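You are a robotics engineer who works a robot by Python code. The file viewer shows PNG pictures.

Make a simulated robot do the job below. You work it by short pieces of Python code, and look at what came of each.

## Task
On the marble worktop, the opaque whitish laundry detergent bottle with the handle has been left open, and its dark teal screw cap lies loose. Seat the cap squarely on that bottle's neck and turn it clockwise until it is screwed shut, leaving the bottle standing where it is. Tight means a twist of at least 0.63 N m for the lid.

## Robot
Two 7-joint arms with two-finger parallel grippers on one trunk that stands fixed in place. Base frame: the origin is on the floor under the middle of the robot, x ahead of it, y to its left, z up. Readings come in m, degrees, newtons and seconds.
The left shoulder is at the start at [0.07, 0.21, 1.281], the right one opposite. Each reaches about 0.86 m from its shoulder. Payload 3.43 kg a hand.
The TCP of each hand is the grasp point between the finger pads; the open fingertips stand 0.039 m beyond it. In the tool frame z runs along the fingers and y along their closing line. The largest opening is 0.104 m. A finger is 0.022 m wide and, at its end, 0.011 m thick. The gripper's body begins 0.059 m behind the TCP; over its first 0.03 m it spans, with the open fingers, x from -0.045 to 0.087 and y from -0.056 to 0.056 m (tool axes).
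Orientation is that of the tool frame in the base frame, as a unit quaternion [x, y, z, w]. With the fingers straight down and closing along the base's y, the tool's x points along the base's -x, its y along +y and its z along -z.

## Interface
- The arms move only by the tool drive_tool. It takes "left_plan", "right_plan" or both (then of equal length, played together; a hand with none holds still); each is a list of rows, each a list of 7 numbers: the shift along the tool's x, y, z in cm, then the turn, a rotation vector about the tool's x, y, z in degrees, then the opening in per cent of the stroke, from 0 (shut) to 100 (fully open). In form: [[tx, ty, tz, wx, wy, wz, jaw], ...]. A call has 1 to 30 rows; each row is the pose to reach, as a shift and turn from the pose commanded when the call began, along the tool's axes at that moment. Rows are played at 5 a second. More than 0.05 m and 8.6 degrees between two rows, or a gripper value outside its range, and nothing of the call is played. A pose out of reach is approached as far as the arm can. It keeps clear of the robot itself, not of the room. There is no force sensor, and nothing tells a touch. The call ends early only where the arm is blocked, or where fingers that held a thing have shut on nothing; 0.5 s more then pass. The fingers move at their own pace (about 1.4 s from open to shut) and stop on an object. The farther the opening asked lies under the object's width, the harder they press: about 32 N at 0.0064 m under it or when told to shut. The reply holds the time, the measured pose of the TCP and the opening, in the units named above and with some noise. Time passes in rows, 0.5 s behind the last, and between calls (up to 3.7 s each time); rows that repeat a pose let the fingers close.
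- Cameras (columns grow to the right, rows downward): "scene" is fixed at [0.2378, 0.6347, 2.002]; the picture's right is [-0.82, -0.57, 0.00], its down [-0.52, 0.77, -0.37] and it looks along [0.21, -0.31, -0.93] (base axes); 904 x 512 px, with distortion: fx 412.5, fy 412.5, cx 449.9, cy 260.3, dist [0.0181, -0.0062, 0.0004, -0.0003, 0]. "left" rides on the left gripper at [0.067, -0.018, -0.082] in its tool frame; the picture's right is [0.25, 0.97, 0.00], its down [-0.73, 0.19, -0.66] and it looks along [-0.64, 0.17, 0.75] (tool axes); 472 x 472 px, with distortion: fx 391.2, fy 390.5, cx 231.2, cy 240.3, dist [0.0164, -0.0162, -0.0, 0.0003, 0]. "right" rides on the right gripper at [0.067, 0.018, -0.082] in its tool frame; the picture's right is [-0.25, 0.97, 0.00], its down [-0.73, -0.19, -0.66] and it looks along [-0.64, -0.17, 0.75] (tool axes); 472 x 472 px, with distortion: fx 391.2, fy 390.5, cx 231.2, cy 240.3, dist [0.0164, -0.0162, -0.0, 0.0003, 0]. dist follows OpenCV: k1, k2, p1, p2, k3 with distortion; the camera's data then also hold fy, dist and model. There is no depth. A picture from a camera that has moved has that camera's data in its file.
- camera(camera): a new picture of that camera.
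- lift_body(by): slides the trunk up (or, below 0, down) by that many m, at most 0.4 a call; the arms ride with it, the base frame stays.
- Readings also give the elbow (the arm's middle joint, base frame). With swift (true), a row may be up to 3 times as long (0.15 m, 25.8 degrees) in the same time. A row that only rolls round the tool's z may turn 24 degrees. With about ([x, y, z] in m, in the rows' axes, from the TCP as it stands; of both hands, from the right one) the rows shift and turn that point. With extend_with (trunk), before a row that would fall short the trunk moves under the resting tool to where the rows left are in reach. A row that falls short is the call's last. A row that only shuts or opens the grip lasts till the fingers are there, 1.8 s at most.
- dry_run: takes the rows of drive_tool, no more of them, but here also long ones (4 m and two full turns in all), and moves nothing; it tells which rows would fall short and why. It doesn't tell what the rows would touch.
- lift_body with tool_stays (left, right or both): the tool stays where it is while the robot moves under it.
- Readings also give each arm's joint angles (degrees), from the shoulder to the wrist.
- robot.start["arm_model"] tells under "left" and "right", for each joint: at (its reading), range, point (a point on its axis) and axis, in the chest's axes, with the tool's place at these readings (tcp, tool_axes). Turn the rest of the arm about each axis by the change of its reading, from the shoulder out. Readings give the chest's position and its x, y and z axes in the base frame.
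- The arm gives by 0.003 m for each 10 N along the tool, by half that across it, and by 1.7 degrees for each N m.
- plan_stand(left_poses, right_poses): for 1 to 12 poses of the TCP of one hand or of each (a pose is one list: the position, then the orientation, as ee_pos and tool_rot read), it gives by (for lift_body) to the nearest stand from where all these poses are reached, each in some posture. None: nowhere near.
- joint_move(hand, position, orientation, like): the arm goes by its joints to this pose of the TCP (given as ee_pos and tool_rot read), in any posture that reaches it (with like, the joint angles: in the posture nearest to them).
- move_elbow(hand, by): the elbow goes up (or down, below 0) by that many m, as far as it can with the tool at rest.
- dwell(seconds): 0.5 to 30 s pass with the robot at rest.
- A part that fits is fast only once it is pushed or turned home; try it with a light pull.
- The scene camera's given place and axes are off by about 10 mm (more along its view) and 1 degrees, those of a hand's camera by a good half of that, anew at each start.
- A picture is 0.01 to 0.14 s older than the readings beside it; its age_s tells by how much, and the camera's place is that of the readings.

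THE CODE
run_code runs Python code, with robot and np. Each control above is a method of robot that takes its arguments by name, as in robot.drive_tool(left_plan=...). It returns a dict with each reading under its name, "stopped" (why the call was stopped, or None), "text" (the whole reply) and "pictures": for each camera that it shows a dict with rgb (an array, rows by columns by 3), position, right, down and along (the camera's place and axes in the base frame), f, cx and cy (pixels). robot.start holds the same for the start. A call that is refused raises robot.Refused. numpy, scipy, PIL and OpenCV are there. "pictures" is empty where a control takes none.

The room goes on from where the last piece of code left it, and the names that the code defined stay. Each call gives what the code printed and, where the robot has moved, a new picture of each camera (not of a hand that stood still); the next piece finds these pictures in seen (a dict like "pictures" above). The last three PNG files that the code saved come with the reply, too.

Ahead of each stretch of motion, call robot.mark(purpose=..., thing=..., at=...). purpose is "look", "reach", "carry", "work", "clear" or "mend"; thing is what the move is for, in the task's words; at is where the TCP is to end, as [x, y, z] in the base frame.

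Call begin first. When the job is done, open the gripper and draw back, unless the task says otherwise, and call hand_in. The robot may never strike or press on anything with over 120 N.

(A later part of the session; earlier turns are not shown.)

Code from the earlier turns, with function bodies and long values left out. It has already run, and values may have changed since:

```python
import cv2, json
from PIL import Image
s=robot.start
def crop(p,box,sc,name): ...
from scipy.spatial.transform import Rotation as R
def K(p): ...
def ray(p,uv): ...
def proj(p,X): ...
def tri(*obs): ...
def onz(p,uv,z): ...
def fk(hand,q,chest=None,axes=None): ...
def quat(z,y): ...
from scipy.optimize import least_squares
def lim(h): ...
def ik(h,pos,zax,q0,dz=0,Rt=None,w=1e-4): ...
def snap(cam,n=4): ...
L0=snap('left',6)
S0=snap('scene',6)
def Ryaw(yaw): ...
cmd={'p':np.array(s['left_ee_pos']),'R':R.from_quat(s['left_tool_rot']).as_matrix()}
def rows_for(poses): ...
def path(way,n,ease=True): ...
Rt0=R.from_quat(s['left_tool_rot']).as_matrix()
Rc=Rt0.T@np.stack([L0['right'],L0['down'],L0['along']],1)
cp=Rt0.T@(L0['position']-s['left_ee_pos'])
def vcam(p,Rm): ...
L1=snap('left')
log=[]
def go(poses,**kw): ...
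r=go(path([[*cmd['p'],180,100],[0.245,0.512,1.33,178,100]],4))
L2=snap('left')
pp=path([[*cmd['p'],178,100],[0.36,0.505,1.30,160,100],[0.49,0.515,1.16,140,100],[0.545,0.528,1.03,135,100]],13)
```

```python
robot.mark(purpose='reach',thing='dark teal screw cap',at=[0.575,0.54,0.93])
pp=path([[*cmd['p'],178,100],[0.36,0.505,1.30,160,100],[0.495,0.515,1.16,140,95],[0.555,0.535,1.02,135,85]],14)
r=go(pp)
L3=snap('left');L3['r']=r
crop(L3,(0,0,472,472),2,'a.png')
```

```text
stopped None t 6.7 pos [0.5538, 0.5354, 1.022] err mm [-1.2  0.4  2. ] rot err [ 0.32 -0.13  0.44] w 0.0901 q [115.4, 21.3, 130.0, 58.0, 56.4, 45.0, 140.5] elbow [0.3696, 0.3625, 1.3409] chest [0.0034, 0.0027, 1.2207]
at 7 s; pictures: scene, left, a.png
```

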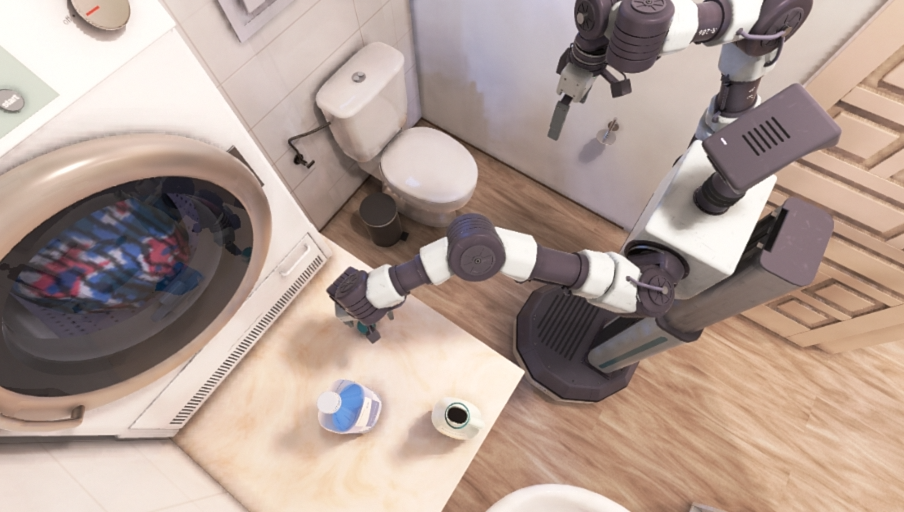

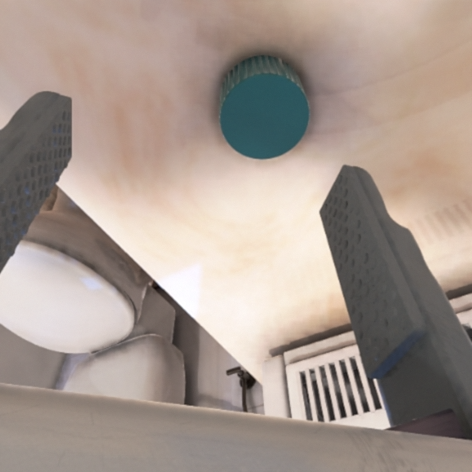

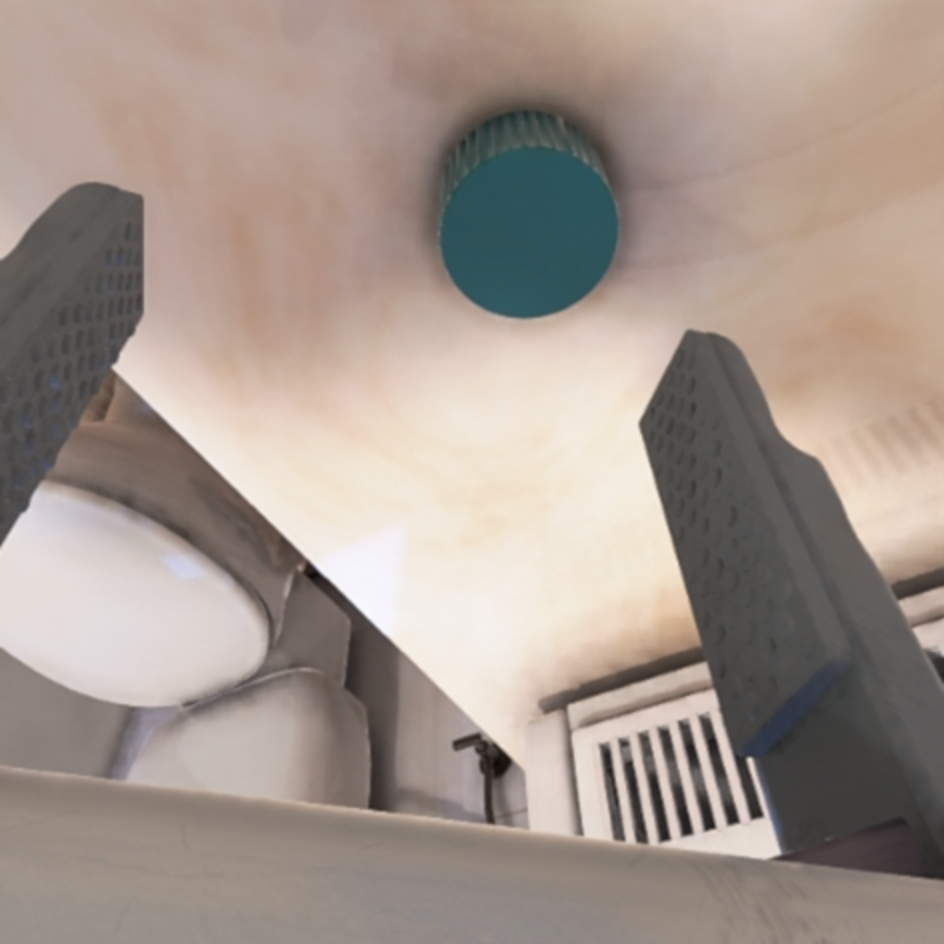

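```python
print('cap',tri((L0,(206.3,240.4)),(L1,(204.8,262.5)),(L2,(201,225)),(L3,(264.3,116))))
def toolcam():
    c=dict(L0);c.update(position=cp,right=Rc[:,0],down=Rc[:,1],along=Rc[:,2]);return c
for Lx in (L0,L1,L2,L3):
    Rt=R.from_quat(Lx['r']['left_tool_rot']).as_matrix()
    print(Rt.T@(Lx['position']-Lx['r']['left_ee_pos']),(Rt.T@np.stack([Lx['right'],Lx['down'],Lx['along']],1)).ravel())
TC=toolcam()
for w in (0.1037,0.0901):
    print(proj(TC,[[sx*.011,sy*w/2,.039] for sy in(-1,1) for sx in (1,-1)]).round(1).tolist())
def gridcrop(p,box,sc,pts=(),step=10):
    im=np.array(Image.fromarray(p['rgb']).crop(box).resize(((box[2]-box[0])*sc,(box[3]-box[1])*sc),Image.BICUBIC))
    for x in range((box[0]//step+1)*step,box[2],step):
        X=int((x-box[0]+.5)*sc);cv2.line(im,(X,0),(X,8),(255,0,0),1);cv2.putText(im,str(x),(X-12,20),0,.4,(255,0,0),1)
    for y in range((box[1]//step+1)*step,box[3],step):
        Y=int((y-box[1]+.5)*sc);cv2.line(im,(0,Y),(8,Y),(255,0,0),1);cv2.putText(im,str(y),(10,Y+4),0,.4,(255,0,0),1)
    for u,v in pts: cv2.circle(im,(int((u-box[0]+.5)*sc),int((v-box[1]+.5)*sc)),2,(255,0,0),-1)
    return im
a=np.vstack([np.hstack([gridcrop(Lx,(0,75,100,185),5),gridcrop(Lx,(300,145,400,255),5)]) for Lx in (L2,L3)]);Image.fromarray(a).save('a.png')
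Image.fromarray(gridcrop(L3,(205,45,325,170),8)).save('b.png')
```

```text
cap (array([0.5735, 0.5397, 0.9184]), [0.0027, 0.0019, 0.0018, 0.0052])
[ 0.0666 -0.0182 -0.0816] [ 0.2527 -0.7293 -0.6358  0.9676  0.1887  0.1681 -0.0027 -0.6577  0.7534]
[ 0.0663 -0.0172 -0.0824] [ 0.2513 -0.7295 -0.6363  0.9679  0.1874  0.1674 -0.0029 -0.6578  0.7532]
[ 0.0677 -0.0161 -0.0823] [ 0.2529 -0.7291 -0.6358  0.9675  0.1898  0.1673 -0.0013 -0.6575  0.7534]
[ 0.0674 -0.0185 -0.0816] [ 0.2508 -0.7311 -0.6345  0.9681  0.1897  0.1641  0.0003 -0.6554  0.7554]
[[78.5, 93.6], [78.3, 155.6], [383.2, 167.7], [354.7, 215.8]]
[[101.2, 99.1], [98.7, 160.1], [365.5, 163.5], [338.5, 212.3]]
at 7 s; pictures: a.png, b.png
```

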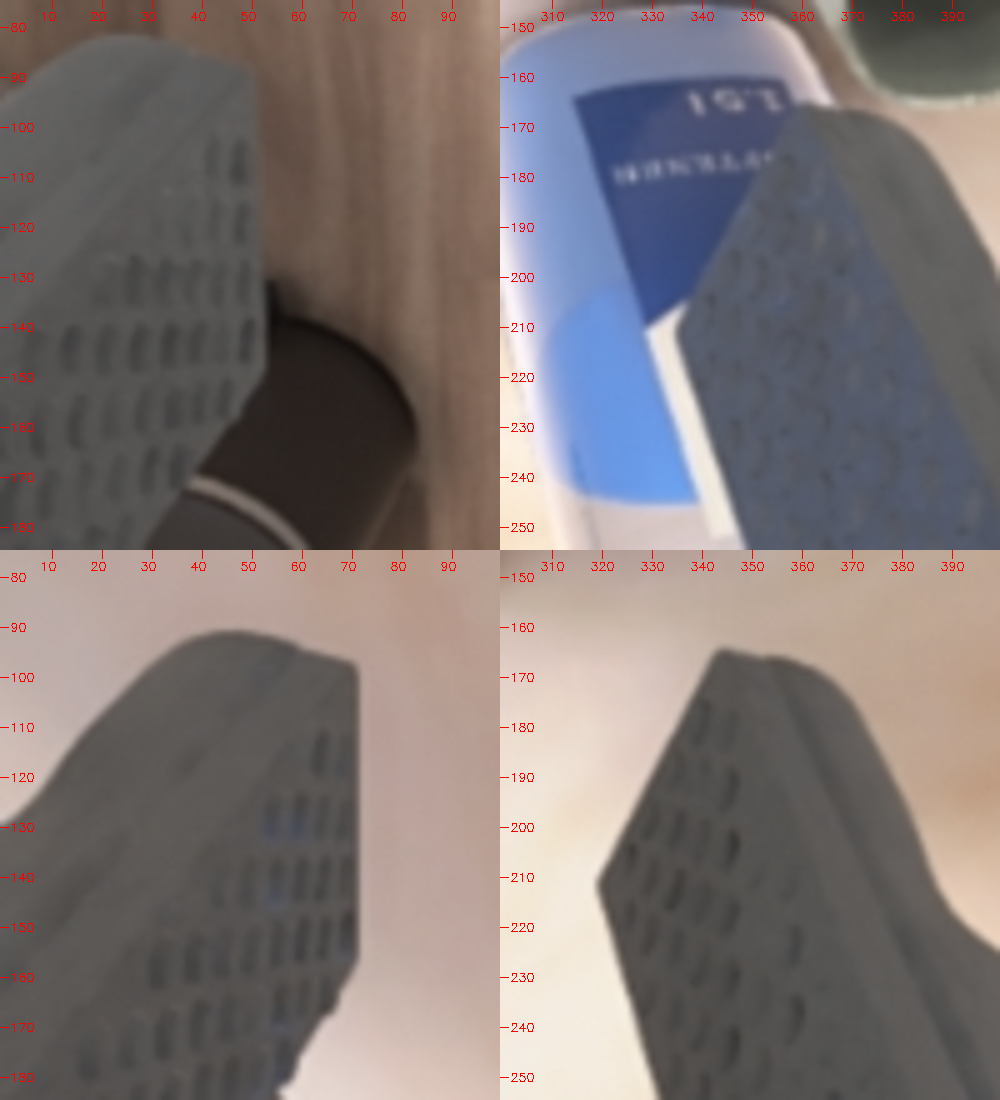

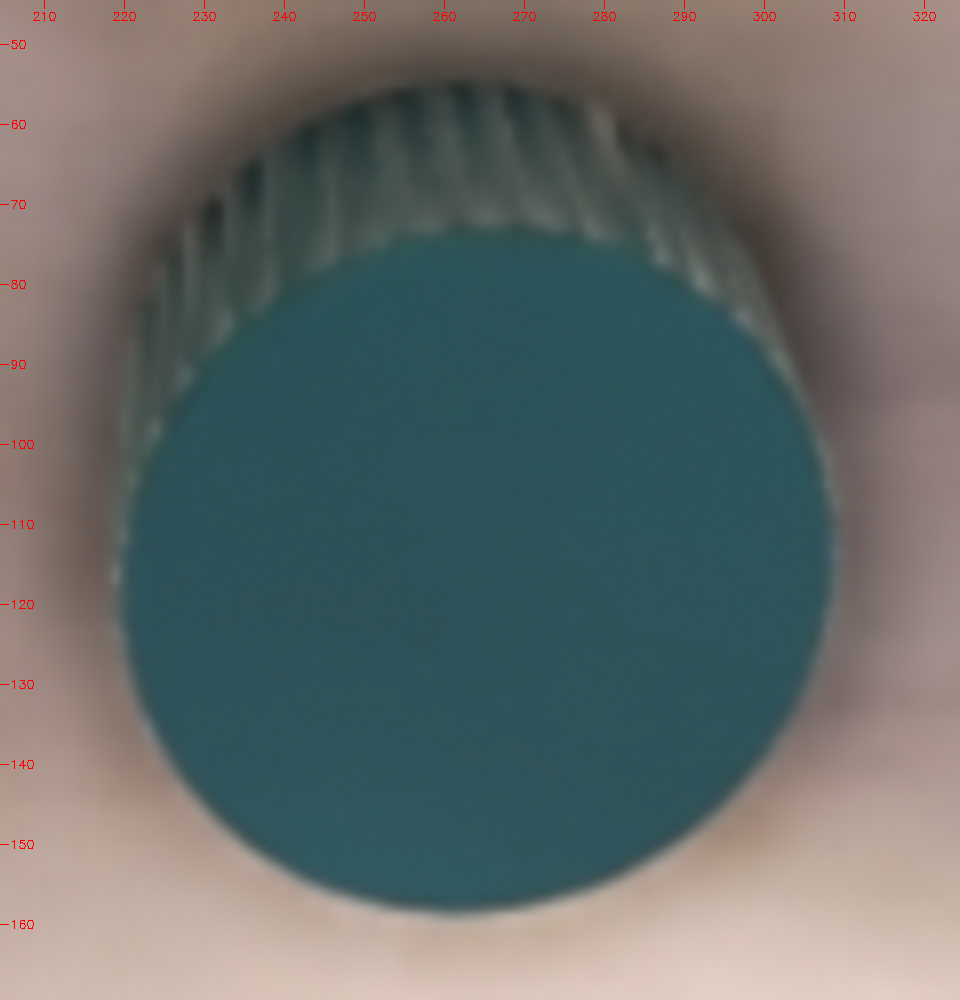

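```python
cp=np.array([0.067,-0.018,-0.082])
al=np.array([-0.6355,0.167,0.754]);al/=np.linalg.norm(al);rt=np.array([0.167,0.6355,0]);rt/=np.linalg.norm(rt);Rc=np.stack([rt,np.cross(al,rt),al],1);print(Rc)
TC=toolcam()
def corr(p,x): # x: 3 shift (cam axes), 3 rot (cam axes)
    M=np.stack([p['right'],p['down'],p['along']],1);c=dict(p);c['position']=p['position']+M@x[:3];M=M@R.from_rotvec(x[3:6]).as_matrix()
    c.update(right=M[:,0],down=M[:,1],along=M[:,2]);return c
sift=cv2.SIFT_create(contrastThreshold=0.015)
def feats(p):
    g=cv2.resize(cv2.cvtColor(p['rgb'],cv2.COLOR_RGB2GRAY),None,fx=2,fy=2,interpolation=cv2.INTER_CUBIC)
    m=np.full(g.shape,255,np.uint8);m[750:]=0;m[150:560,:160]=0;cv2.fillPoly(m,[np.array([[680,310],[780,310],[944,560],[944,900],[760,900],[620,420]])],0)
    k,d=sift.detectAndCompute(g,m);return (np.array([a.pt for a in k])-.75)/2,d
V=[L0,L1,L2,L3];F=[feats(v) for v in V]
tracks=[]
for i in range(4):
  for j in range(i+1,4):
    n=0
    for a,b in cv2.BFMatcher().knnMatch(F[i][1],F[j][1],k=2):
        if a.distance<.65*b.distance:
            u,v=F[i][0][a.queryIdx],F[j][0][a.trainIdx];X,e=tri((V[i],u),(V[j],v))
            if np.linalg.norm(proj(V[i],X)[0]-u)<(3 if j<3 else 12) and -.3<X[2]<1.3: tracks.append([(i,u),(j,v)]);n+=1
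    print(i,j,n)
a=np.hstack([gridcrop(L2,(20,280,170,390),4),gridcrop(L3,(200,320,350,430),4)]);b=np.hstack([gridcrop(L0,(20,280,170,390),4),gridcrop(L1,(20,280,170,390),4)]);Image.fromarray(np.vstack([a,b])).save('a.png')
a=np.hstack([gridcrop(L2,(350,290,472,440),5),gridcrop(L3,(350,290,472,440),5)]);Image.fromarray(np.clip(a*1.7,0,255).astype(np.uint8)).save('b.png')
```

```text
[[ 0.2542 -0.7291 -0.6354]
 [ 0.9672  0.1916  0.167 ]
 [ 0.     -0.657   0.7539]]
0 1 92
0 2 67
0 3 5
1 2 65
1 3 11
2 3 5
at 7 s; pictures: a.png, b.png
```

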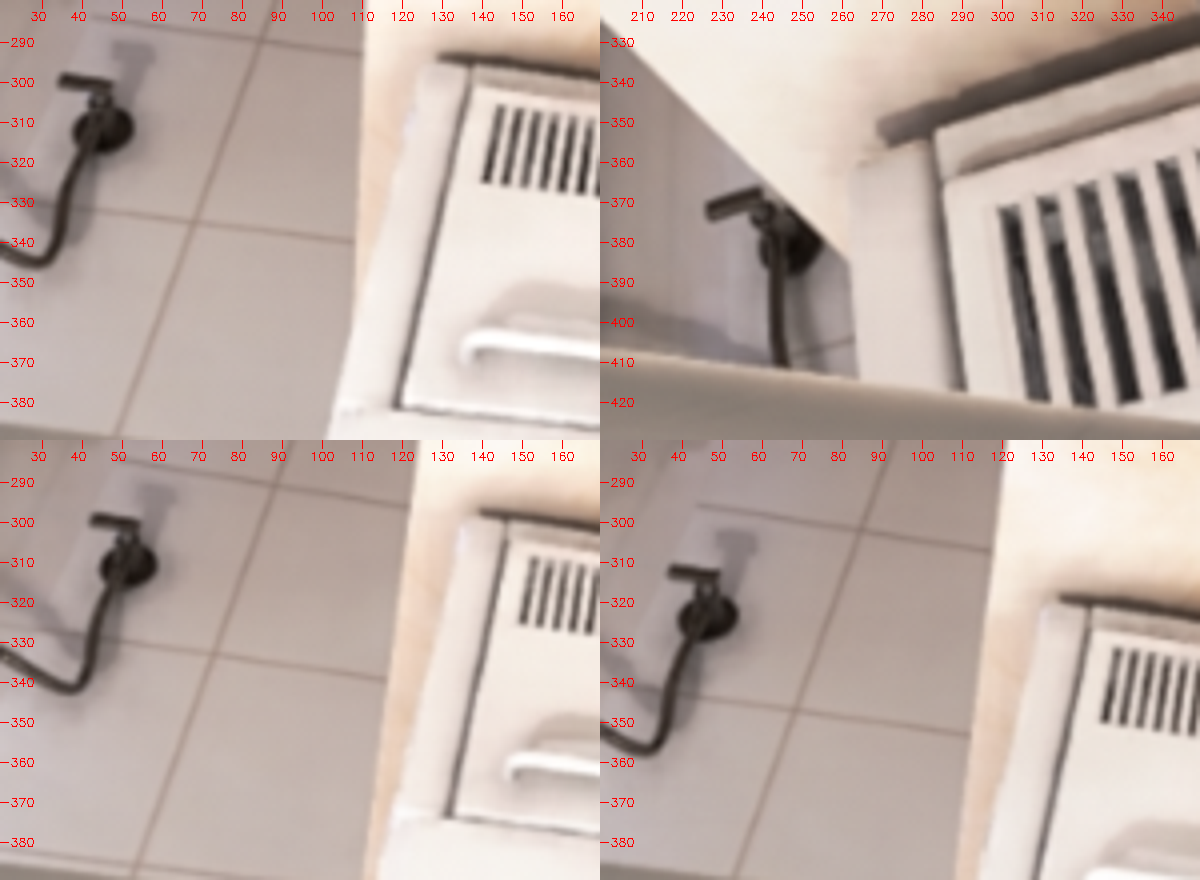

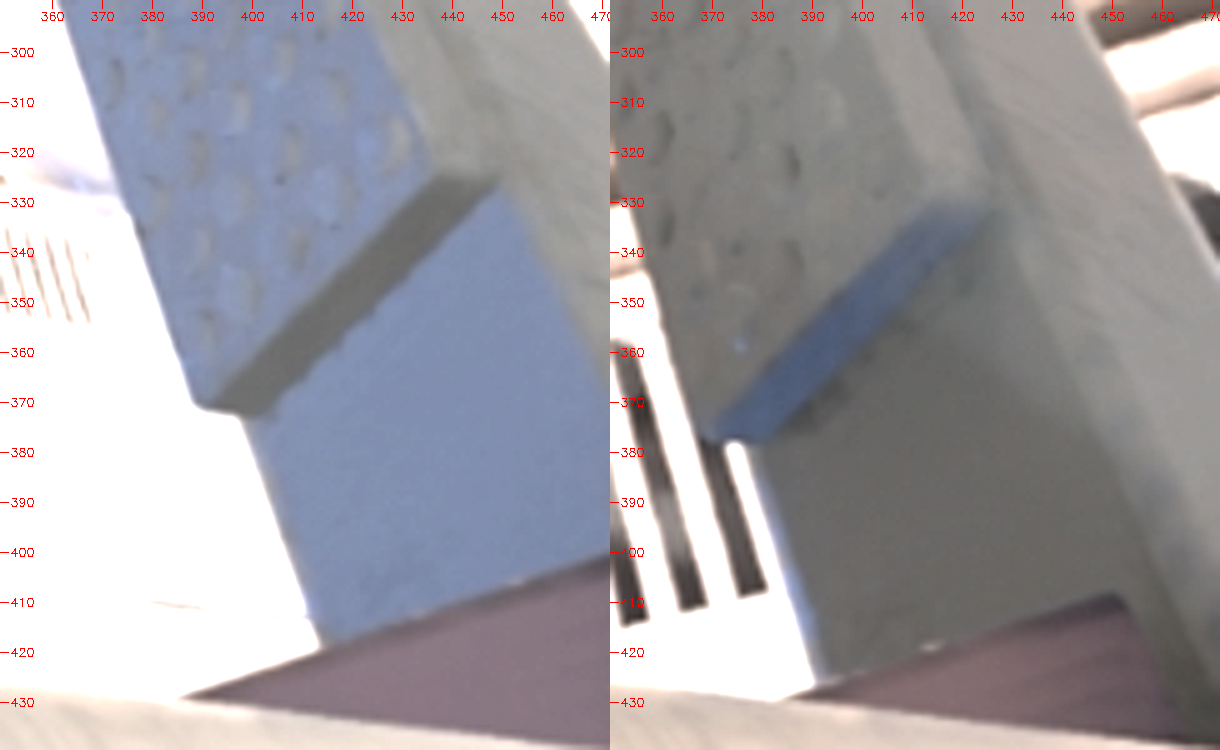

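```python
from scipy.ndimage import map_coordinates,gaussian_filter
man=[[(0,(42.3,299.3)),(1,(36.8,312.3)),(2,(34.3,299.3)),(3,(226.3,372.5))],
[(0,(153.3,309)),(1,(148.8,331.3)),(2,(144.8,305.8)),(3,(301.5,371.3))],
[(0,(139.5,297.5)),(1,(134,318.8)),(2,(129.5,293.5)),(3,(269,350))]]
capc=[(0,(206.3,240.4)),(1,(204.8,262.5)),(2,(201,225))]
def c2(pts,box,sc): return np.array(pts)/sc+np.array(box[:2])-.5
captop3=c2([(120,590),(135,700),(200,810),(320,888),(455,912),(600,882),(720,805),(805,680),(836,540),(800,400),(700,290),(500,230),(330,270),(190,390)],(205,45),8)
capbot3=c2([(165,262),(230,180),(320,115),(470,80),(600,108),(700,190)],(205,45),8)
tips={0.1037:[(51,88.5),(53,149.5),(359,165),(334.5,211.5)],0.0901:[(71.5,97.5),(71.5,156.5),(343,164),(319,211)]}
sel=[t for t in tracks if t[1][0]==3]+[t for t in tracks if t[1][0]==2][::3]+[t for t in tracks if t[1][0]==1][::6]
def nrm(p,uv): return np.c_[cv2.undistortPoints(np.array(uv,float).reshape(-1,1,2),K(p),np.array(p['dist'],float))[:,0],np.ones(len(np.atleast_2d(uv)))]
def MM(c): return np.stack([c['right'],c['down'],c['along']],1)
def plane(c,uv,z):
    d=nrm(c,uv)@MM(c).T;t=(z-c['position'][2])/d[:,2];return c['position']+d*t[:,None],t
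def circ_res(c,uv,C,rad):
    X,t=plane(c,uv,C[2]);return (np.linalg.norm(X[:,:2]-C[:2],axis=1)-rad)/t*c['f']
def trackres(cs,t):
    A=np.zeros((3,3));b=np.zeros(3);ns=[]
    for i,u in t:
        n=nrm(cs[i],[u])[0];ns.append(n);d=MM(cs[i])@n;d/=np.linalg.norm(d);M=np.eye(3)-np.outer(d,d);A+=M;b+=M@cs[i]['position']
    X=np.linalg.solve(A,b);o=[]
    for (i,u),n in zip(t,ns):
        c=MM(cs[i]).T@(X-cs[i]['position']);o+=list((c[:2]/c[2]-n[:2])*391)
    return np.array(o)
def res(x,show=False):
    m=x[:6];C=x[6:9];rad,h,hw,dzw,dw=x[9:14];pv=x[14:].reshape(-1,6)
    cs=[corr(corr(v,pv[i]),m) for i,v in enumerate(V)];tc=corr(TC,m)
    o={'prior':np.r_[m[:3]/.005,m[3:]/.009,(pv/([.0006]*3+[.002]*3)).ravel(),(hw-.011)/.001,dw/.0005]}
    o['tips']=np.concatenate([(proj(tc,[[sx*hw,sy*(w/2+dw),.039-dzw*(0.1037-w)] for sy in(-1,1) for sx in (1,-1)])-uv).ravel() for w,uv in tips.items()])
    o['capc']=np.concatenate([proj(cs[i],C)[0]-u for i,u in capc])/.6
    o['top']=circ_res(cs[3],captop3,C,rad)/.6;o['bot']=circ_res(cs[3],capbot3,C-[0,0,h],rad)
    o['man']=np.concatenate([trackres(cs,t) for t in man])/.6
    o['sift']=np.concatenate([trackres(cs,t) for t in sel])/.5;o['sift']=np.sign(o['sift'])*np.sqrt(np.log1p(o['sift']**2))
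    if show:
        for k,v in o.items():print(k,np.sqrt(np.mean(v**2)).round(2),v.round(1) if len(v)<35 else '')
    return np.concatenate(list(o.values()))
x0=np.r_[np.zeros(6),.573,.54,.918,.023,.025,.011,0.1,0,np.zeros(24)]
f=least_squares(res,x0,x_scale=.001);res(f.x,True);sd=np.sqrt(np.diag(np.linalg.inv(f.jac.T@f.jac)))
print(f.x[:14]);print(sd[:14]);mount=f.x[:6]
```

```text
prior 0.39 [ 1.6  0.4  0.2  0.4  0.2 -0.1  0.2  0.2 -0.  -0.4  0.2  0.4  0.4 -0.4 -0.  -0.1 -0.2 -0.4 -0.6  0.1  0.1  0.4 -0.2 -0.   0.1  0.1 -0.1  0.1  0.2 -0.1 -0.5  0.2]
tips 0.27 [-0.2  0.4  0.  -0.5  0.5  0.1 -0.3 -0.1  0.1 -0.2  0.3  0.2  0.  -0.1 -0.3  0.3]
capc 0.49 [-0.1  0.5 -0.4  0.2 -1.  -0. ]
top 0.59 [ 0.1  0.8  1.1  0.1 -0.4 -0.7 -0.4 -0.5  0.6  0.7  0.2 -0.4 -0.5 -0.8]
bot 0.2 [ 0.1 -0.3 -0.2  0.   0.4  0.1]
man 0.73 [-0.  -0.2 -0.1 -0.2  0.3  0.2 -0.   0.2 -0.1 -0.3  0.4  0.3 -0.4  0.4 -0.4 -0.9 -0.5 -0.4  0.9 -0.9 -0.3 -0.1  1.3  2.7]
sift 0.67 
[ 0.0079  0.0021  0.0011  0.0032  0.0021 -0.0005  0.5814  0.5483  0.9088  0.0231  0.0303  0.0105  0.1631  0.0001]
[0.0004 0.0004 0.0013 0.002  0.0024 0.0022 0.0012 0.0009 0.0023 0.0002 0.0013 0.0002 0.0318 0.0005]
at 7 s; pictures: none, as the robot has not moved
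```

```python
pp=path([[*cmd['p'],135,85],[0.577,0.546,0.98,135,72],[0.5814,0.5483,0.955,135,64]],4)
t=robot.dry_run(left_plan=rows_for(pp+[([0.5814,0.5483,0.93],Ryaw(135),64),([0.5814,0.5483,0.915],Ryaw(135),64),([0.584,0.55,0.912],Ryaw(135),64)]))['text'];print(t)
for dz in (-.06,-.08,-.1):
    q,e,_=ik('left',np.array([0.584,0.55,0.912]),np.array([0,0,-1.]),np.array([100,30,135,35,60,45,140.]),dz);print(dz,q.round(),e)
```

```text
every row is in reach
-0.06 [ 94.  32. 147.  28.  55.  51.  66.] 0.00363566968269868
-0.08 [ 96.  32. 147.  30.  55.  53.  53.] 0.0018135360686952512
-0.1 [ 99.  32. 147.  31.  55.  55.  81.] 0.0004692655448665067
at 7 s; pictures: scene
```

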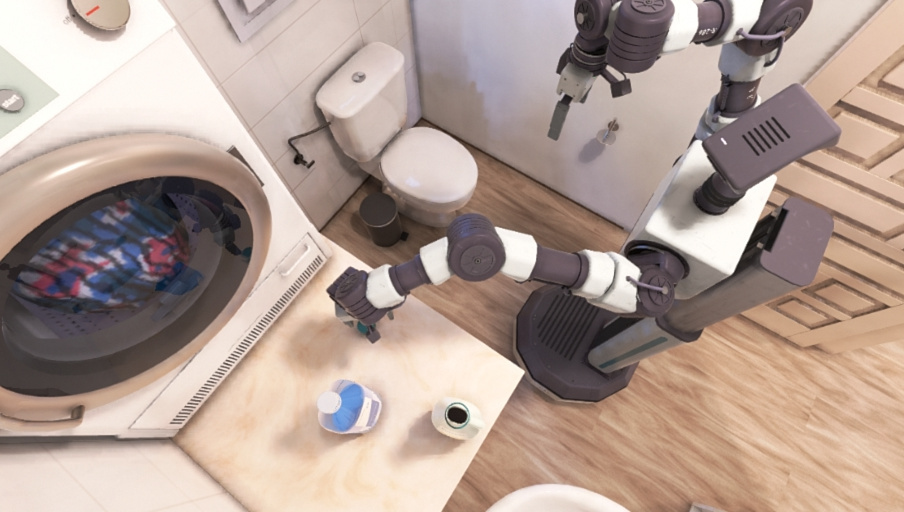

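```python
robot.mark(purpose='reach',thing='dark teal screw cap',at=[0.5814,0.5483,0.917])
r=go(pp)
L4=snap('left');L4['r']=r
Image.fromarray(gridcrop(L4,(80,70,350,290),4)).save('a.png')
```

```text
stopped None t 8.5 pos [0.5819, 0.5477, 0.956] err mm [ 0.5 -0.6  1. ] rot err [ 0.02 -0.26 -0.03] w 0.0671 q [103.8, 28.7, 141.8, 40.6, 52.8, 49.9, 143.8] elbow [0.3731, 0.3971, 1.2713] chest [0.0048, 0.003, 1.2195]
at 9 s; pictures: scene, left, a.png
```

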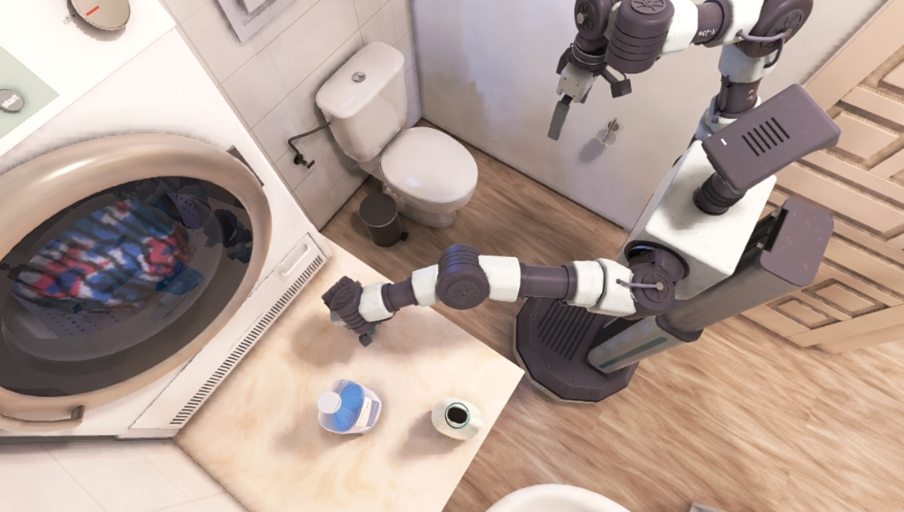

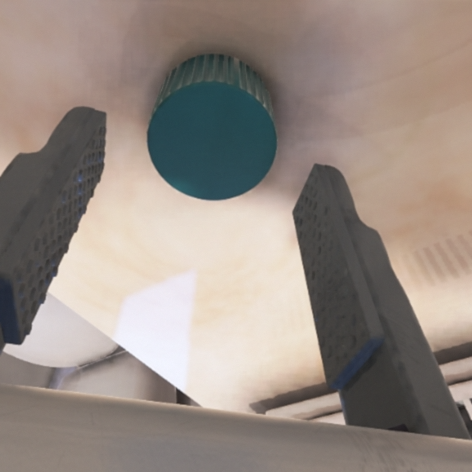

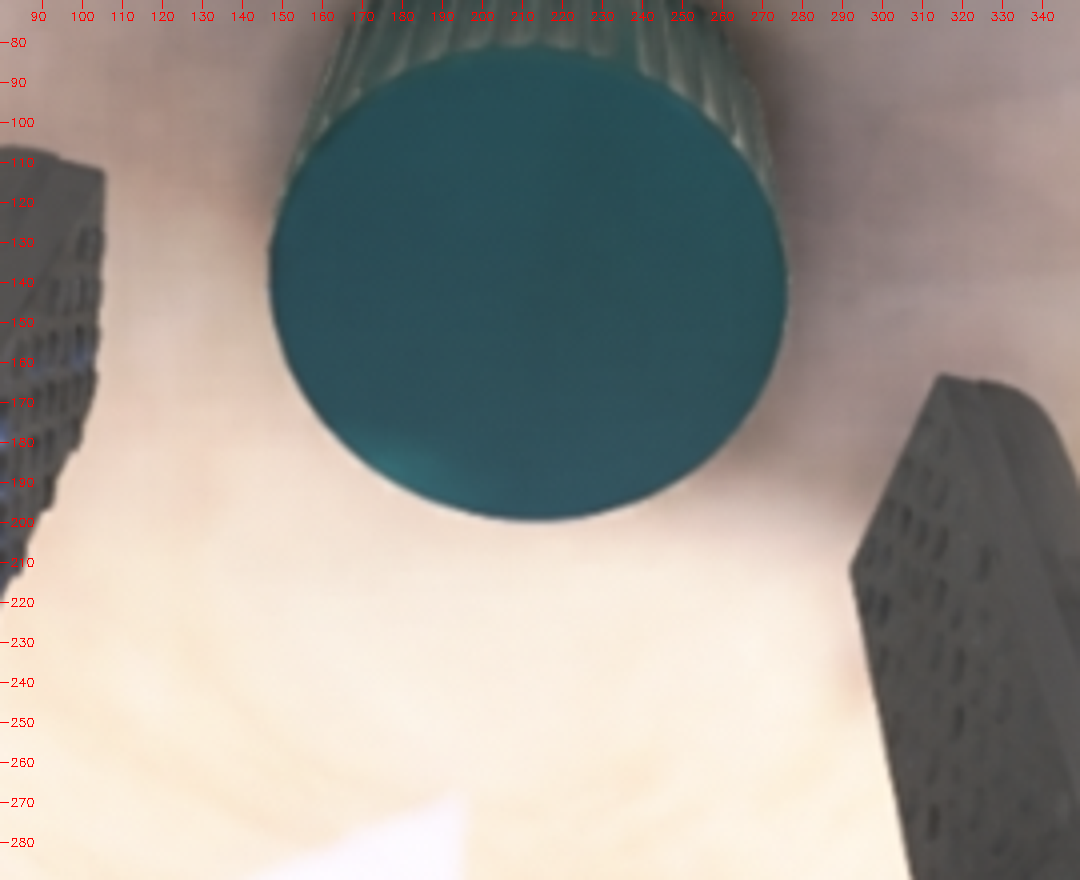

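```python
captop4=c2([(268,265),(290,365),(350,450),(440,505),(535,521),(650,497),(735,430),(777,350),(788,285),(765,185),(700,100),(620,58),(530,45),(430,62),(330,135)],(80,70),4)
capbot4=np.array([(170,73),(185,61),(210,53.5),(235,57),(255,71)],float)
tips[0.0671]=[(105.5,112),(103,169),(314.5,162.8),(292,211.5)]
V=[L0,L1,L2,L3,L4]
man[2].append((4,(249.5,404)))
def res(x,show=False):
    m=x[:6];C=x[6:9];rad,h,hw,dzw,dw=x[9:14];pv=x[14:].reshape(-1,6)
    cs=[corr(corr(v,pv[i]),m) for i,v in enumerate(V)];tc=corr(TC,m)
    o={'prior':np.r_[m[:3]/.005,m[3:]/.009,(pv/([.0006]*3+[.002]*3)).ravel(),(hw-.011)/.001,dw/.0005]}
    o['tips']=np.concatenate([(proj(tc,[[sx*hw,sy*(w/2+dw),.039-dzw*(0.1037-w)] for sy in(-1,1) for sx in (1,-1)])-uv).ravel() for w,uv in tips.items()])
    o['capc']=np.concatenate([proj(cs[i],C)[0]-u for i,u in capc])/.6
    o['top']=np.r_[circ_res(cs[3],captop3,C,rad),circ_res(cs[4],captop4,C,rad)]/.6;o['bot']=np.r_[circ_res(cs[3],capbot3,C-[0,0,h],rad),circ_res(cs[4],capbot4,C-[0,0,h],rad)]
    o['man']=np.concatenate([trackres(cs,t) for t in man])/.8
    o['sift']=np.concatenate([trackres(cs,t) for t in sel])/.5;o['sift']=np.sign(o['sift'])*np.sqrt(np.log1p(o['sift']**2))
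    if show:
        for k,v in o.items():print(k,np.sqrt(np.mean(v**2)).round(2),v.round(1) if len(v)<35 else '')
    return np.concatenate(list(o.values()))
f=least_squares(res,np.r_[f.x,np.zeros(6)],x_scale=.001);res(f.x,True);sd=np.sqrt(np.diag(np.linalg.inv(f.jac.T@f.jac)))
print(f.x[:14]);print(sd[:14]);mount=f.x[:6]
def tool_of(p):
    Rt=MM(p)@Rc.T;return p['position']-Rt@cp,Rt
print(tool_of(L4)[0],tool_of(L3)[0],tool_of(L2)[0])
# ring and neck from L2
ringo2=c2([(400,714),(345,685),(305,625),(294,560),(315,480),(365,410),(450,347),(550,321),(640,342),(695,400),(714,450)],(280,0),5)
neck2=c2([(445,740),(452,660),(475,580),(510,525),(565,487),(640,471),(700,478),(735,510),(745,570),(738,640),(715,715),(670,785),(610,820),(540,831),(485,815),(457,785)],(280,0),5)
c=corr(L2,mount)
for z in (1.17,1.18,1.19):
    X,_=plane(c,ringo2,z);g=least_squares(lambda a:np.linalg.norm(X[:,:2]-a[:2],axis=1)-a[2],[.24,.61,.025]);print('ring',z,g.x,np.abs(g.fun).max())
for z in (1.2,1.21,1.22):
    X,_=plane(c,neck2,z);print('neck',z,cv2.fitEllipse((X[:,:2]*1000).astype(np.float32)))
print('handle end',tri((corr(L0,mount),(343.3,145)),(c,(376,47.6))))
```

```text
prior 0.54 
tips 0.41 [-0.3  0.4 -0.1 -0.8  0.4  0.1 -0.3 -0.4 -0.3 -0.1 -0.1  0.1  0.2  0.1 -0.   0.2  1.  -0.   0.1  1.1 -0.3 -0.4 -0.1 -0.3]
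capc 0.48 [-0.   0.7 -0.2  0.4 -0.8  0.2]
top 0.96 [-0.1  0.7  0.9 -0.1 -0.7 -0.9 -0.7 -0.8  0.3  0.4 -0.1 -0.6 -0.6 -0.8  1.1 -0.2  0.6  1.2  0.7  0.5 -0.9 -1.5 -0.6  0.5  2.3  1.5 -0.1 -0.6 -2.5]
bot 0.3 [ 0.1 -0.2  0.   0.2  0.5  0.1  0.  -0.6 -0.4  0.4  0.1]
man 0.62 [-0.  -0.1 -0.1 -0.2  0.2  0.2 -0.   0.1 -0.1 -0.2  0.4  0.2 -0.3  0.3 -0.3 -0.6 -0.4 -0.5  0.6 -0.9 -0.2 -0.2  0.9  1.7  1.1  1.6]
sift 0.67 
[ 0.0077  0.0022  0.0001  0.0019  0.0041 -0.      0.5815  0.5493  0.9106  0.0231  0.0296  0.0105  0.1716  0.0005]
[0.0003 0.0003 0.0011 0.0018 0.002  0.002  0.0009 0.0007 0.0017 0.0002 0.0008 0.0001 0.0119 0.0004]
[0.5825 0.5479 0.9556] [0.5529 0.5351 1.0214] [0.243  0.5145 1.3289]
ring 1.17 [0.2511 0.6214 0.0257] 0.00021698137232462403
ring 1.18 [0.248  0.6166 0.0246] 0.00020801154530611723
ring 1.19 [0.2448 0.6119 0.0235] 0.00019904166302526366
neck 1.2 ((253.2523651123047, 624.5106201171875), (33.637611389160156, 46.3724479675293), 109.92035675048828)
neck 1.21 ((249.55633544921875, 618.9385986328125), (32.0501708984375, 44.18405532836914), 109.92029571533203)
neck 1.22 ((245.8603057861328, 613.3665771484375), (30.462759017944336, 41.995670318603516), 109.92036437988281)
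handle end (array([0.2186, 0.5998, 1.1769]), [0.0006, 0.0006])
at 9 s; pictures: none, as the robot has not moved
```

```python
G=[0.581,0.5495,0.917]
robot.mark(purpose='reach',thing='dark teal screw cap',at=G)
pp=path([[*cmd['p'],135,64],[*G,135,58]],4)
r=go(pp+[(G,Ryaw(135),0)])
L5=snap('left');L5['r']=r
Image.fromarray(gridcrop(L5,(80,80,350,330),4)).save('a.png');print(tool_of(L5))
```

```text
stopped None t 10.8 pos [0.5814, 0.55, 0.9188] err mm [0.4 0.5 1.8] rot err [ 0.15  0.06 -0.03] w 0.0453 q [98.8, 29.7, 145.1, 37.6, 49.9, 49.2, 142.6] elbow [0.3729, 0.4011, 1.2415] chest [0.0045, 0.0028, 1.2195]
(array([0.5806, 0.5498, 0.9188]), array([[-0.7063,  0.7079, -0.0025],
       [ 0.7079,  0.7063,  0.0025],
       [ 0.0036, -0.0001, -1.    ]]))
at 11 s; pictures: scene, left, a.png
```

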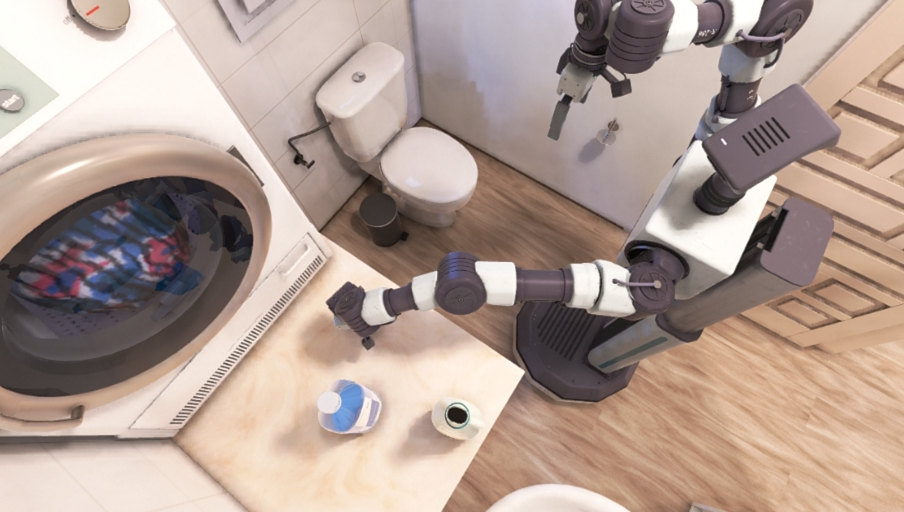

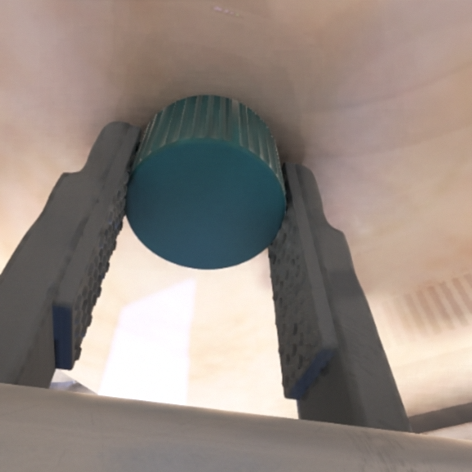

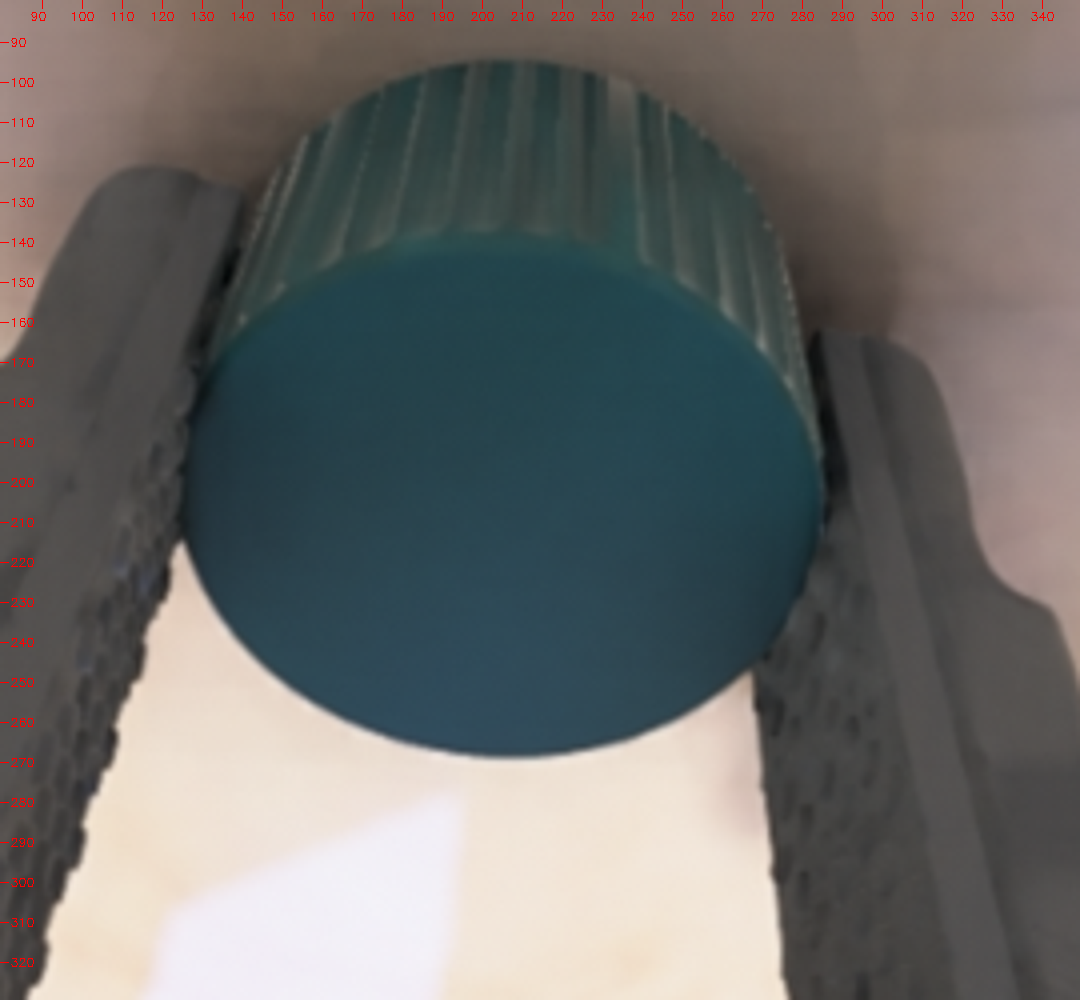

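```python
captop5=c2([(185,545),(215,612),(270,678),(350,725),(430,750),(515,758),(600,749),(690,715),(750,672),(800,595),(823,500),(790,390),(725,310),(640,258),(500,232),(400,243),(300,283),(215,365)],(80,80),4)
capbot5=c2([(310,135),(380,90),(440,68),(510,60),(580,69),(660,102),(730,162)],(80,80),4)
tc=corr(TC,mount)
g=least_squares(lambda a:np.r_[circ_res(tc,captop5,a[:3],.0231),circ_res(tc,capbot5,a[:3]+[0,0,a[3]],.0231)],[0,0,.008,.03],x_scale=.001);print(g.x,g.fun.round(1))
way=[[*cmd['p'],135,0],[0.572,0.545,0.97,135,0],[0.49,0.525,1.15,145,0],[0.37,0.55,1.275,168,0],[0.262,0.608,1.29,184,0]]
pp=path(way,17)
print(np.linalg.norm(np.diff([cmd['p']]+[p[0] for p in pp],axis=0),axis=1))
N=[0.247,0.615]
print(robot.dry_run(left_plan=rows_for(pp+[([*N,1.26],Ryaw(190),0),([*N,1.225],Ryaw(195),0)]))['text'])
q=np.array(r['left_joint angles'])
for p,Rm,_ in pp+[([*N,1.26],Ryaw(190),0),([*N,1.225],Ryaw(195),0)]:
    q,e,(_,_,pts)=ik('left',np.array(p),None,q,-.06,Rm,w=1e-3);print(np.round(p,3),q.round(),round(e,4))
```

```text
[0.0002 0.0001 0.0068 0.0285] [-0.6 -0.2  1.   0.5  0.2 -0.   0.2  0.1  0.1 -1.3 -0.4 -0.3  0.8  1.4  0.3 -0.2 -0.4 -1.   0.5 -0.3 -0.   0.1  0.1 -0.  -0.3]
[0.0191 0.024  0.028  0.0323 0.0359 0.0384 0.0395 0.039  0.042  0.0444 0.0415 0.0352 0.0301 0.0304 0.0292 0.0261 0.0212]
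every row is in reach
[0.578 0.548 0.936] [100.  30. 146.  37.  50.  51. 143.] 0.0
[0.574 0.546 0.959] [104.  29. 142.  42.  52.  50. 143.] 0.0
[0.568 0.543 0.987] [109.  27. 138.  47.  54.  49. 143.] 0.0
[0.558 0.539 1.017] [113.  24. 134.  52.  56.  48. 143.] 0.0
[0.545 0.535 1.05 ] [118.  22. 130.  58.  58.  48. 143.] 0.0
[0.528 0.53  1.085] [124.  19. 126.  64.  59.  49. 143.] 0.0
[0.509 0.526 1.119] [129.  17. 123.  69.  60.  50. 144.] 0.0
[0.489 0.525 1.152] [133.  15. 120.  72.  61.  52. 145.] 0.0
[0.465 0.527 1.187] [138.  15. 118.  75.  62.  56. 147.] 0.0
[0.439 0.532 1.222] [144.  14. 116.  76.  62.  60. 151.] 0.0
[0.41  0.539 1.252] [149.  14. 114.  77.  61.  64. 154.] 0.0
[0.382 0.547 1.271] [153.  14. 111.  79.  61.  67. 156.] 0.0
[0.354 0.556 1.279] [155.  14. 108.  81.  60.  67. 157.] 0.0
[0.327 0.569 1.284] [157.  15. 104.  82.  59.  68. 157.] 0.0
[0.302 0.583 1.288] [158.  16. 101.  82.  59.  68. 156.] 0.0
[0.28  0.597 1.29 ] [160.  17.  98.  82.  58.  69. 156.] 0.0
[0.262 0.608 1.29 ] [161.  18.  96.  81.  58.  69. 156.] 0.0
[0.247 0.615 1.26 ] [158.  19.  92.  86.  56.  63. 155.] 0.0
[0.247 0.615 1.225] [154.  19.  91.  91.  53.  57. 155.] 0.0
at 11 s; pictures: scene
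```

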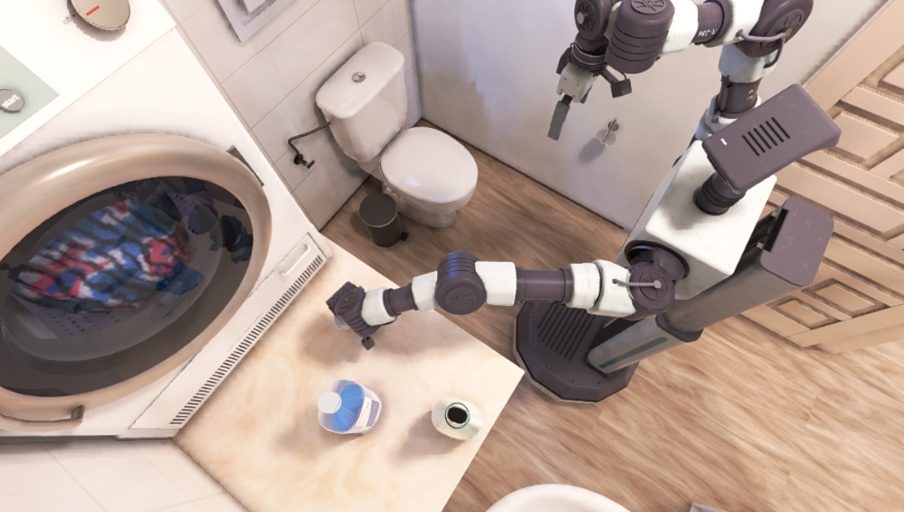

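```python
robot.mark(purpose='carry',thing='dark teal screw cap',at=[0.247,0.615,1.235])
r=go(pp)
L6=snap('left');L6['r']=r
Image.fromarray(gridcrop(L6,(120,0,320,150),6)).save('a.png');print(tool_of(L6))
```

```text
stopped None t 15.5 pos [0.2603, 0.609, 1.2925] err mm [-1.7  1.   2.5] rot err [ 0.11  0.12 -0.1 ] w 0.0453 q [160.6, 18.2, 94.1, 80.6, 61.1, 69.3, 157.5] elbow [0.179, 0.3474, 1.5315] chest [0.002, 0.002, 1.2198]
(array([0.2609, 0.61  , 1.2929]), array([[-0.9979, -0.0648, -0.0022],
       [-0.0648,  0.9979,  0.0032],
       [ 0.0019,  0.0033, -1.0001]]))
at 16 s; pictures: scene, left, a.png
```

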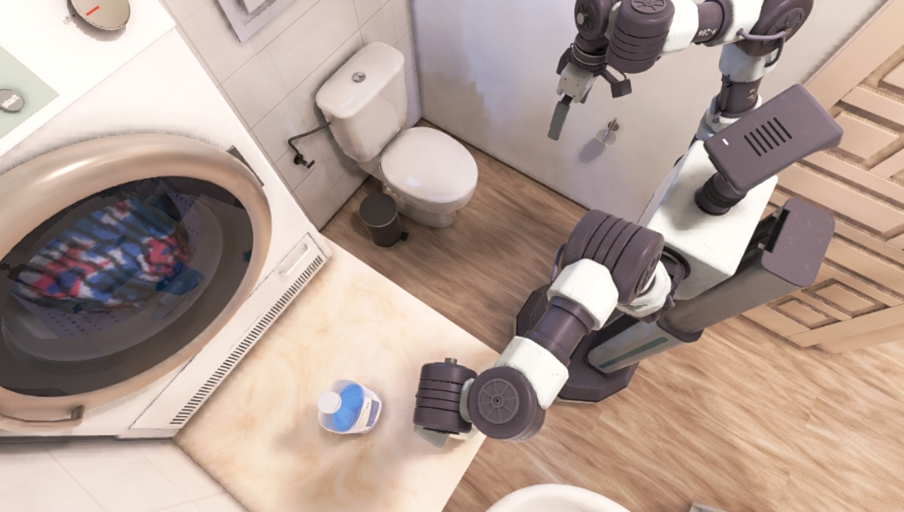

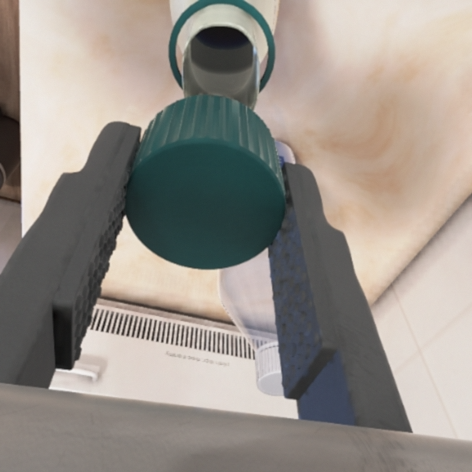

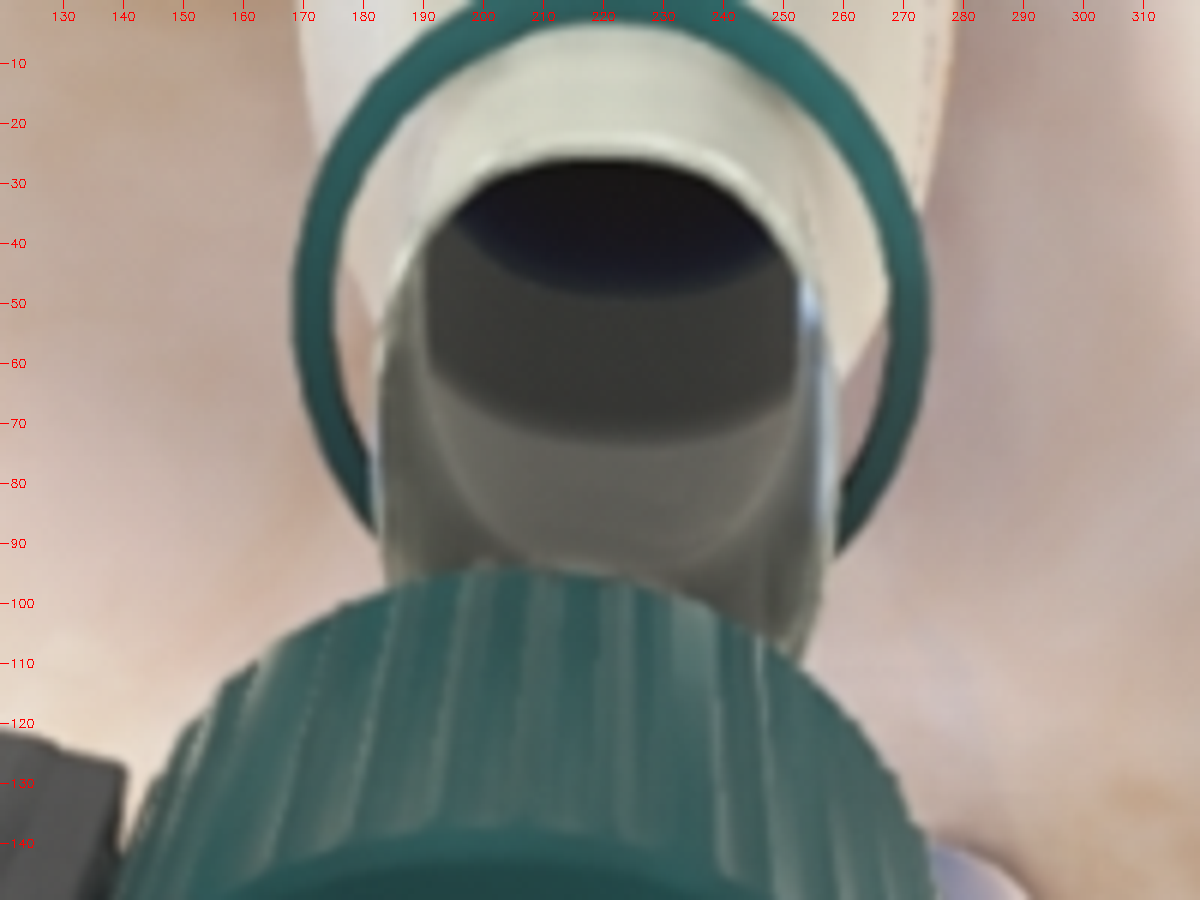

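```python
ringo6=c2([(375,540),(335,480),(303,400),(291,310),(303,210),(335,130),(390,55),(440,15),(790,22),(860,95),(910,190),(931,310),(922,400),(890,485),(845,548)],(120,0),6)
neck6=c2([(385,570),(374,480),(377,380),(390,290),(425,225),(480,170),(545,145),(610,140),(690,152),(760,200),(810,270),(833,360),(840,460),(828,560),(808,640)],(120,0),6)
ringo0=c2([(535,615),(508,585),(503,560),(515,525),(550,493),(595,481),(635,490)],(150,0),3)
cA,cB,c0=corr(L2,mount),corr(L6,mount),corr(L0,mount)
g=least_squares(lambda a:np.r_[circ_res(cA,ringo2,a[:3],a[3]),circ_res(cB,ringo6,a[:3],a[3])],[.247,.615,1.18,.025],x_scale=.001);print('ring',g.x,g.fun.round(1),circ_res(c0,ringo0,g.x[:3],g.x[3]).round(1));ring=g.x
def ell(c,uv,a):
    X,t=plane(c,uv,a[2]);d=X[:,:2]-a[:2];cs,sn=np.cos(a[5]),np.sin(a[5]);u=d@[cs,sn];v=d@[-sn,cs]
    k=(abs(u/a[3])**a[6]+abs(v/a[4])**a[6])**(1/a[6]);return np.hypot(u,v)*(1-1/k)/t*391
g=least_squares(lambda a:np.r_[ell(cA,neck2,a),ell(cB,neck6,a)],[.247,.615,1.21,.021,.015,.35,2.3],x_scale=[.001]*5+[.1,.1]);print('neck',g.x,g.fun.round(1));neck=g.x
```

```text
ring [0.2429 0.6084 1.1975 0.0228] [-0.7 -0.7 -0.8 -0.2  0.2  0.2  0.6  0.8  0.6  0.   0.4  0.8  0.5  0.3  0.  -0.2 -0.3 -0.3 -0.4 -0.2 -0.5 -0.5 -0.4  0.   0.3  0.4] [ 1.   0.9  1.5  2.   2.1  1.  -0.8]
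neck [0.2427 0.6084 1.2289 0.019  0.0141 0.3252 2.4279] [-0.2 -0.3  0.1  0.8  0.7  0.7  0.8  0.7 -0.4 -0.   0.1  0.8  0.3  0.1 -0.6 -0.4  0.5  0.5 -0.3  0.2 -0.5 -0.5 -0.5 -0.4 -0.3 -0.6  0.2 -0.   0.3 -0.5 -0.5]
at 16 s; pictures: none, as the robot has not moved
```

```python
robot.mark(purpose='carry',thing='dark teal screw cap',at=[0.2428,0.6084,1.24])
r=go(path([[*cmd['p'],184,0],[0.2438,0.6074,1.268,196,0]],4))
L7=snap('left');L7['r']=r
Image.fromarray(gridcrop(L7,(110,30,310,180),6)).save('a.png');print(tool_of(L7))
```

```text
stopped None t 17.2 pos [0.2441, 0.6069, 1.2706] err mm [ 0.3 -0.5  2.6] rot err [-0.02  0.11  0.1 ] w 0.0453 q [158.4, 16.7, 90.5, 87.8, 57.0, 64.0, 160.9] elbow [0.1945, 0.3409, 1.533] chest [0.0019, 0.0018, 1.2198]
(array([0.2434, 0.607 , 1.2691]), array([[-0.9609, -0.2773, -0.0011],
       [-0.2773,  0.9607,  0.0017],
       [ 0.0007,  0.002 , -1.    ]]))
at 17 s; pictures: scene, left, a.png
```

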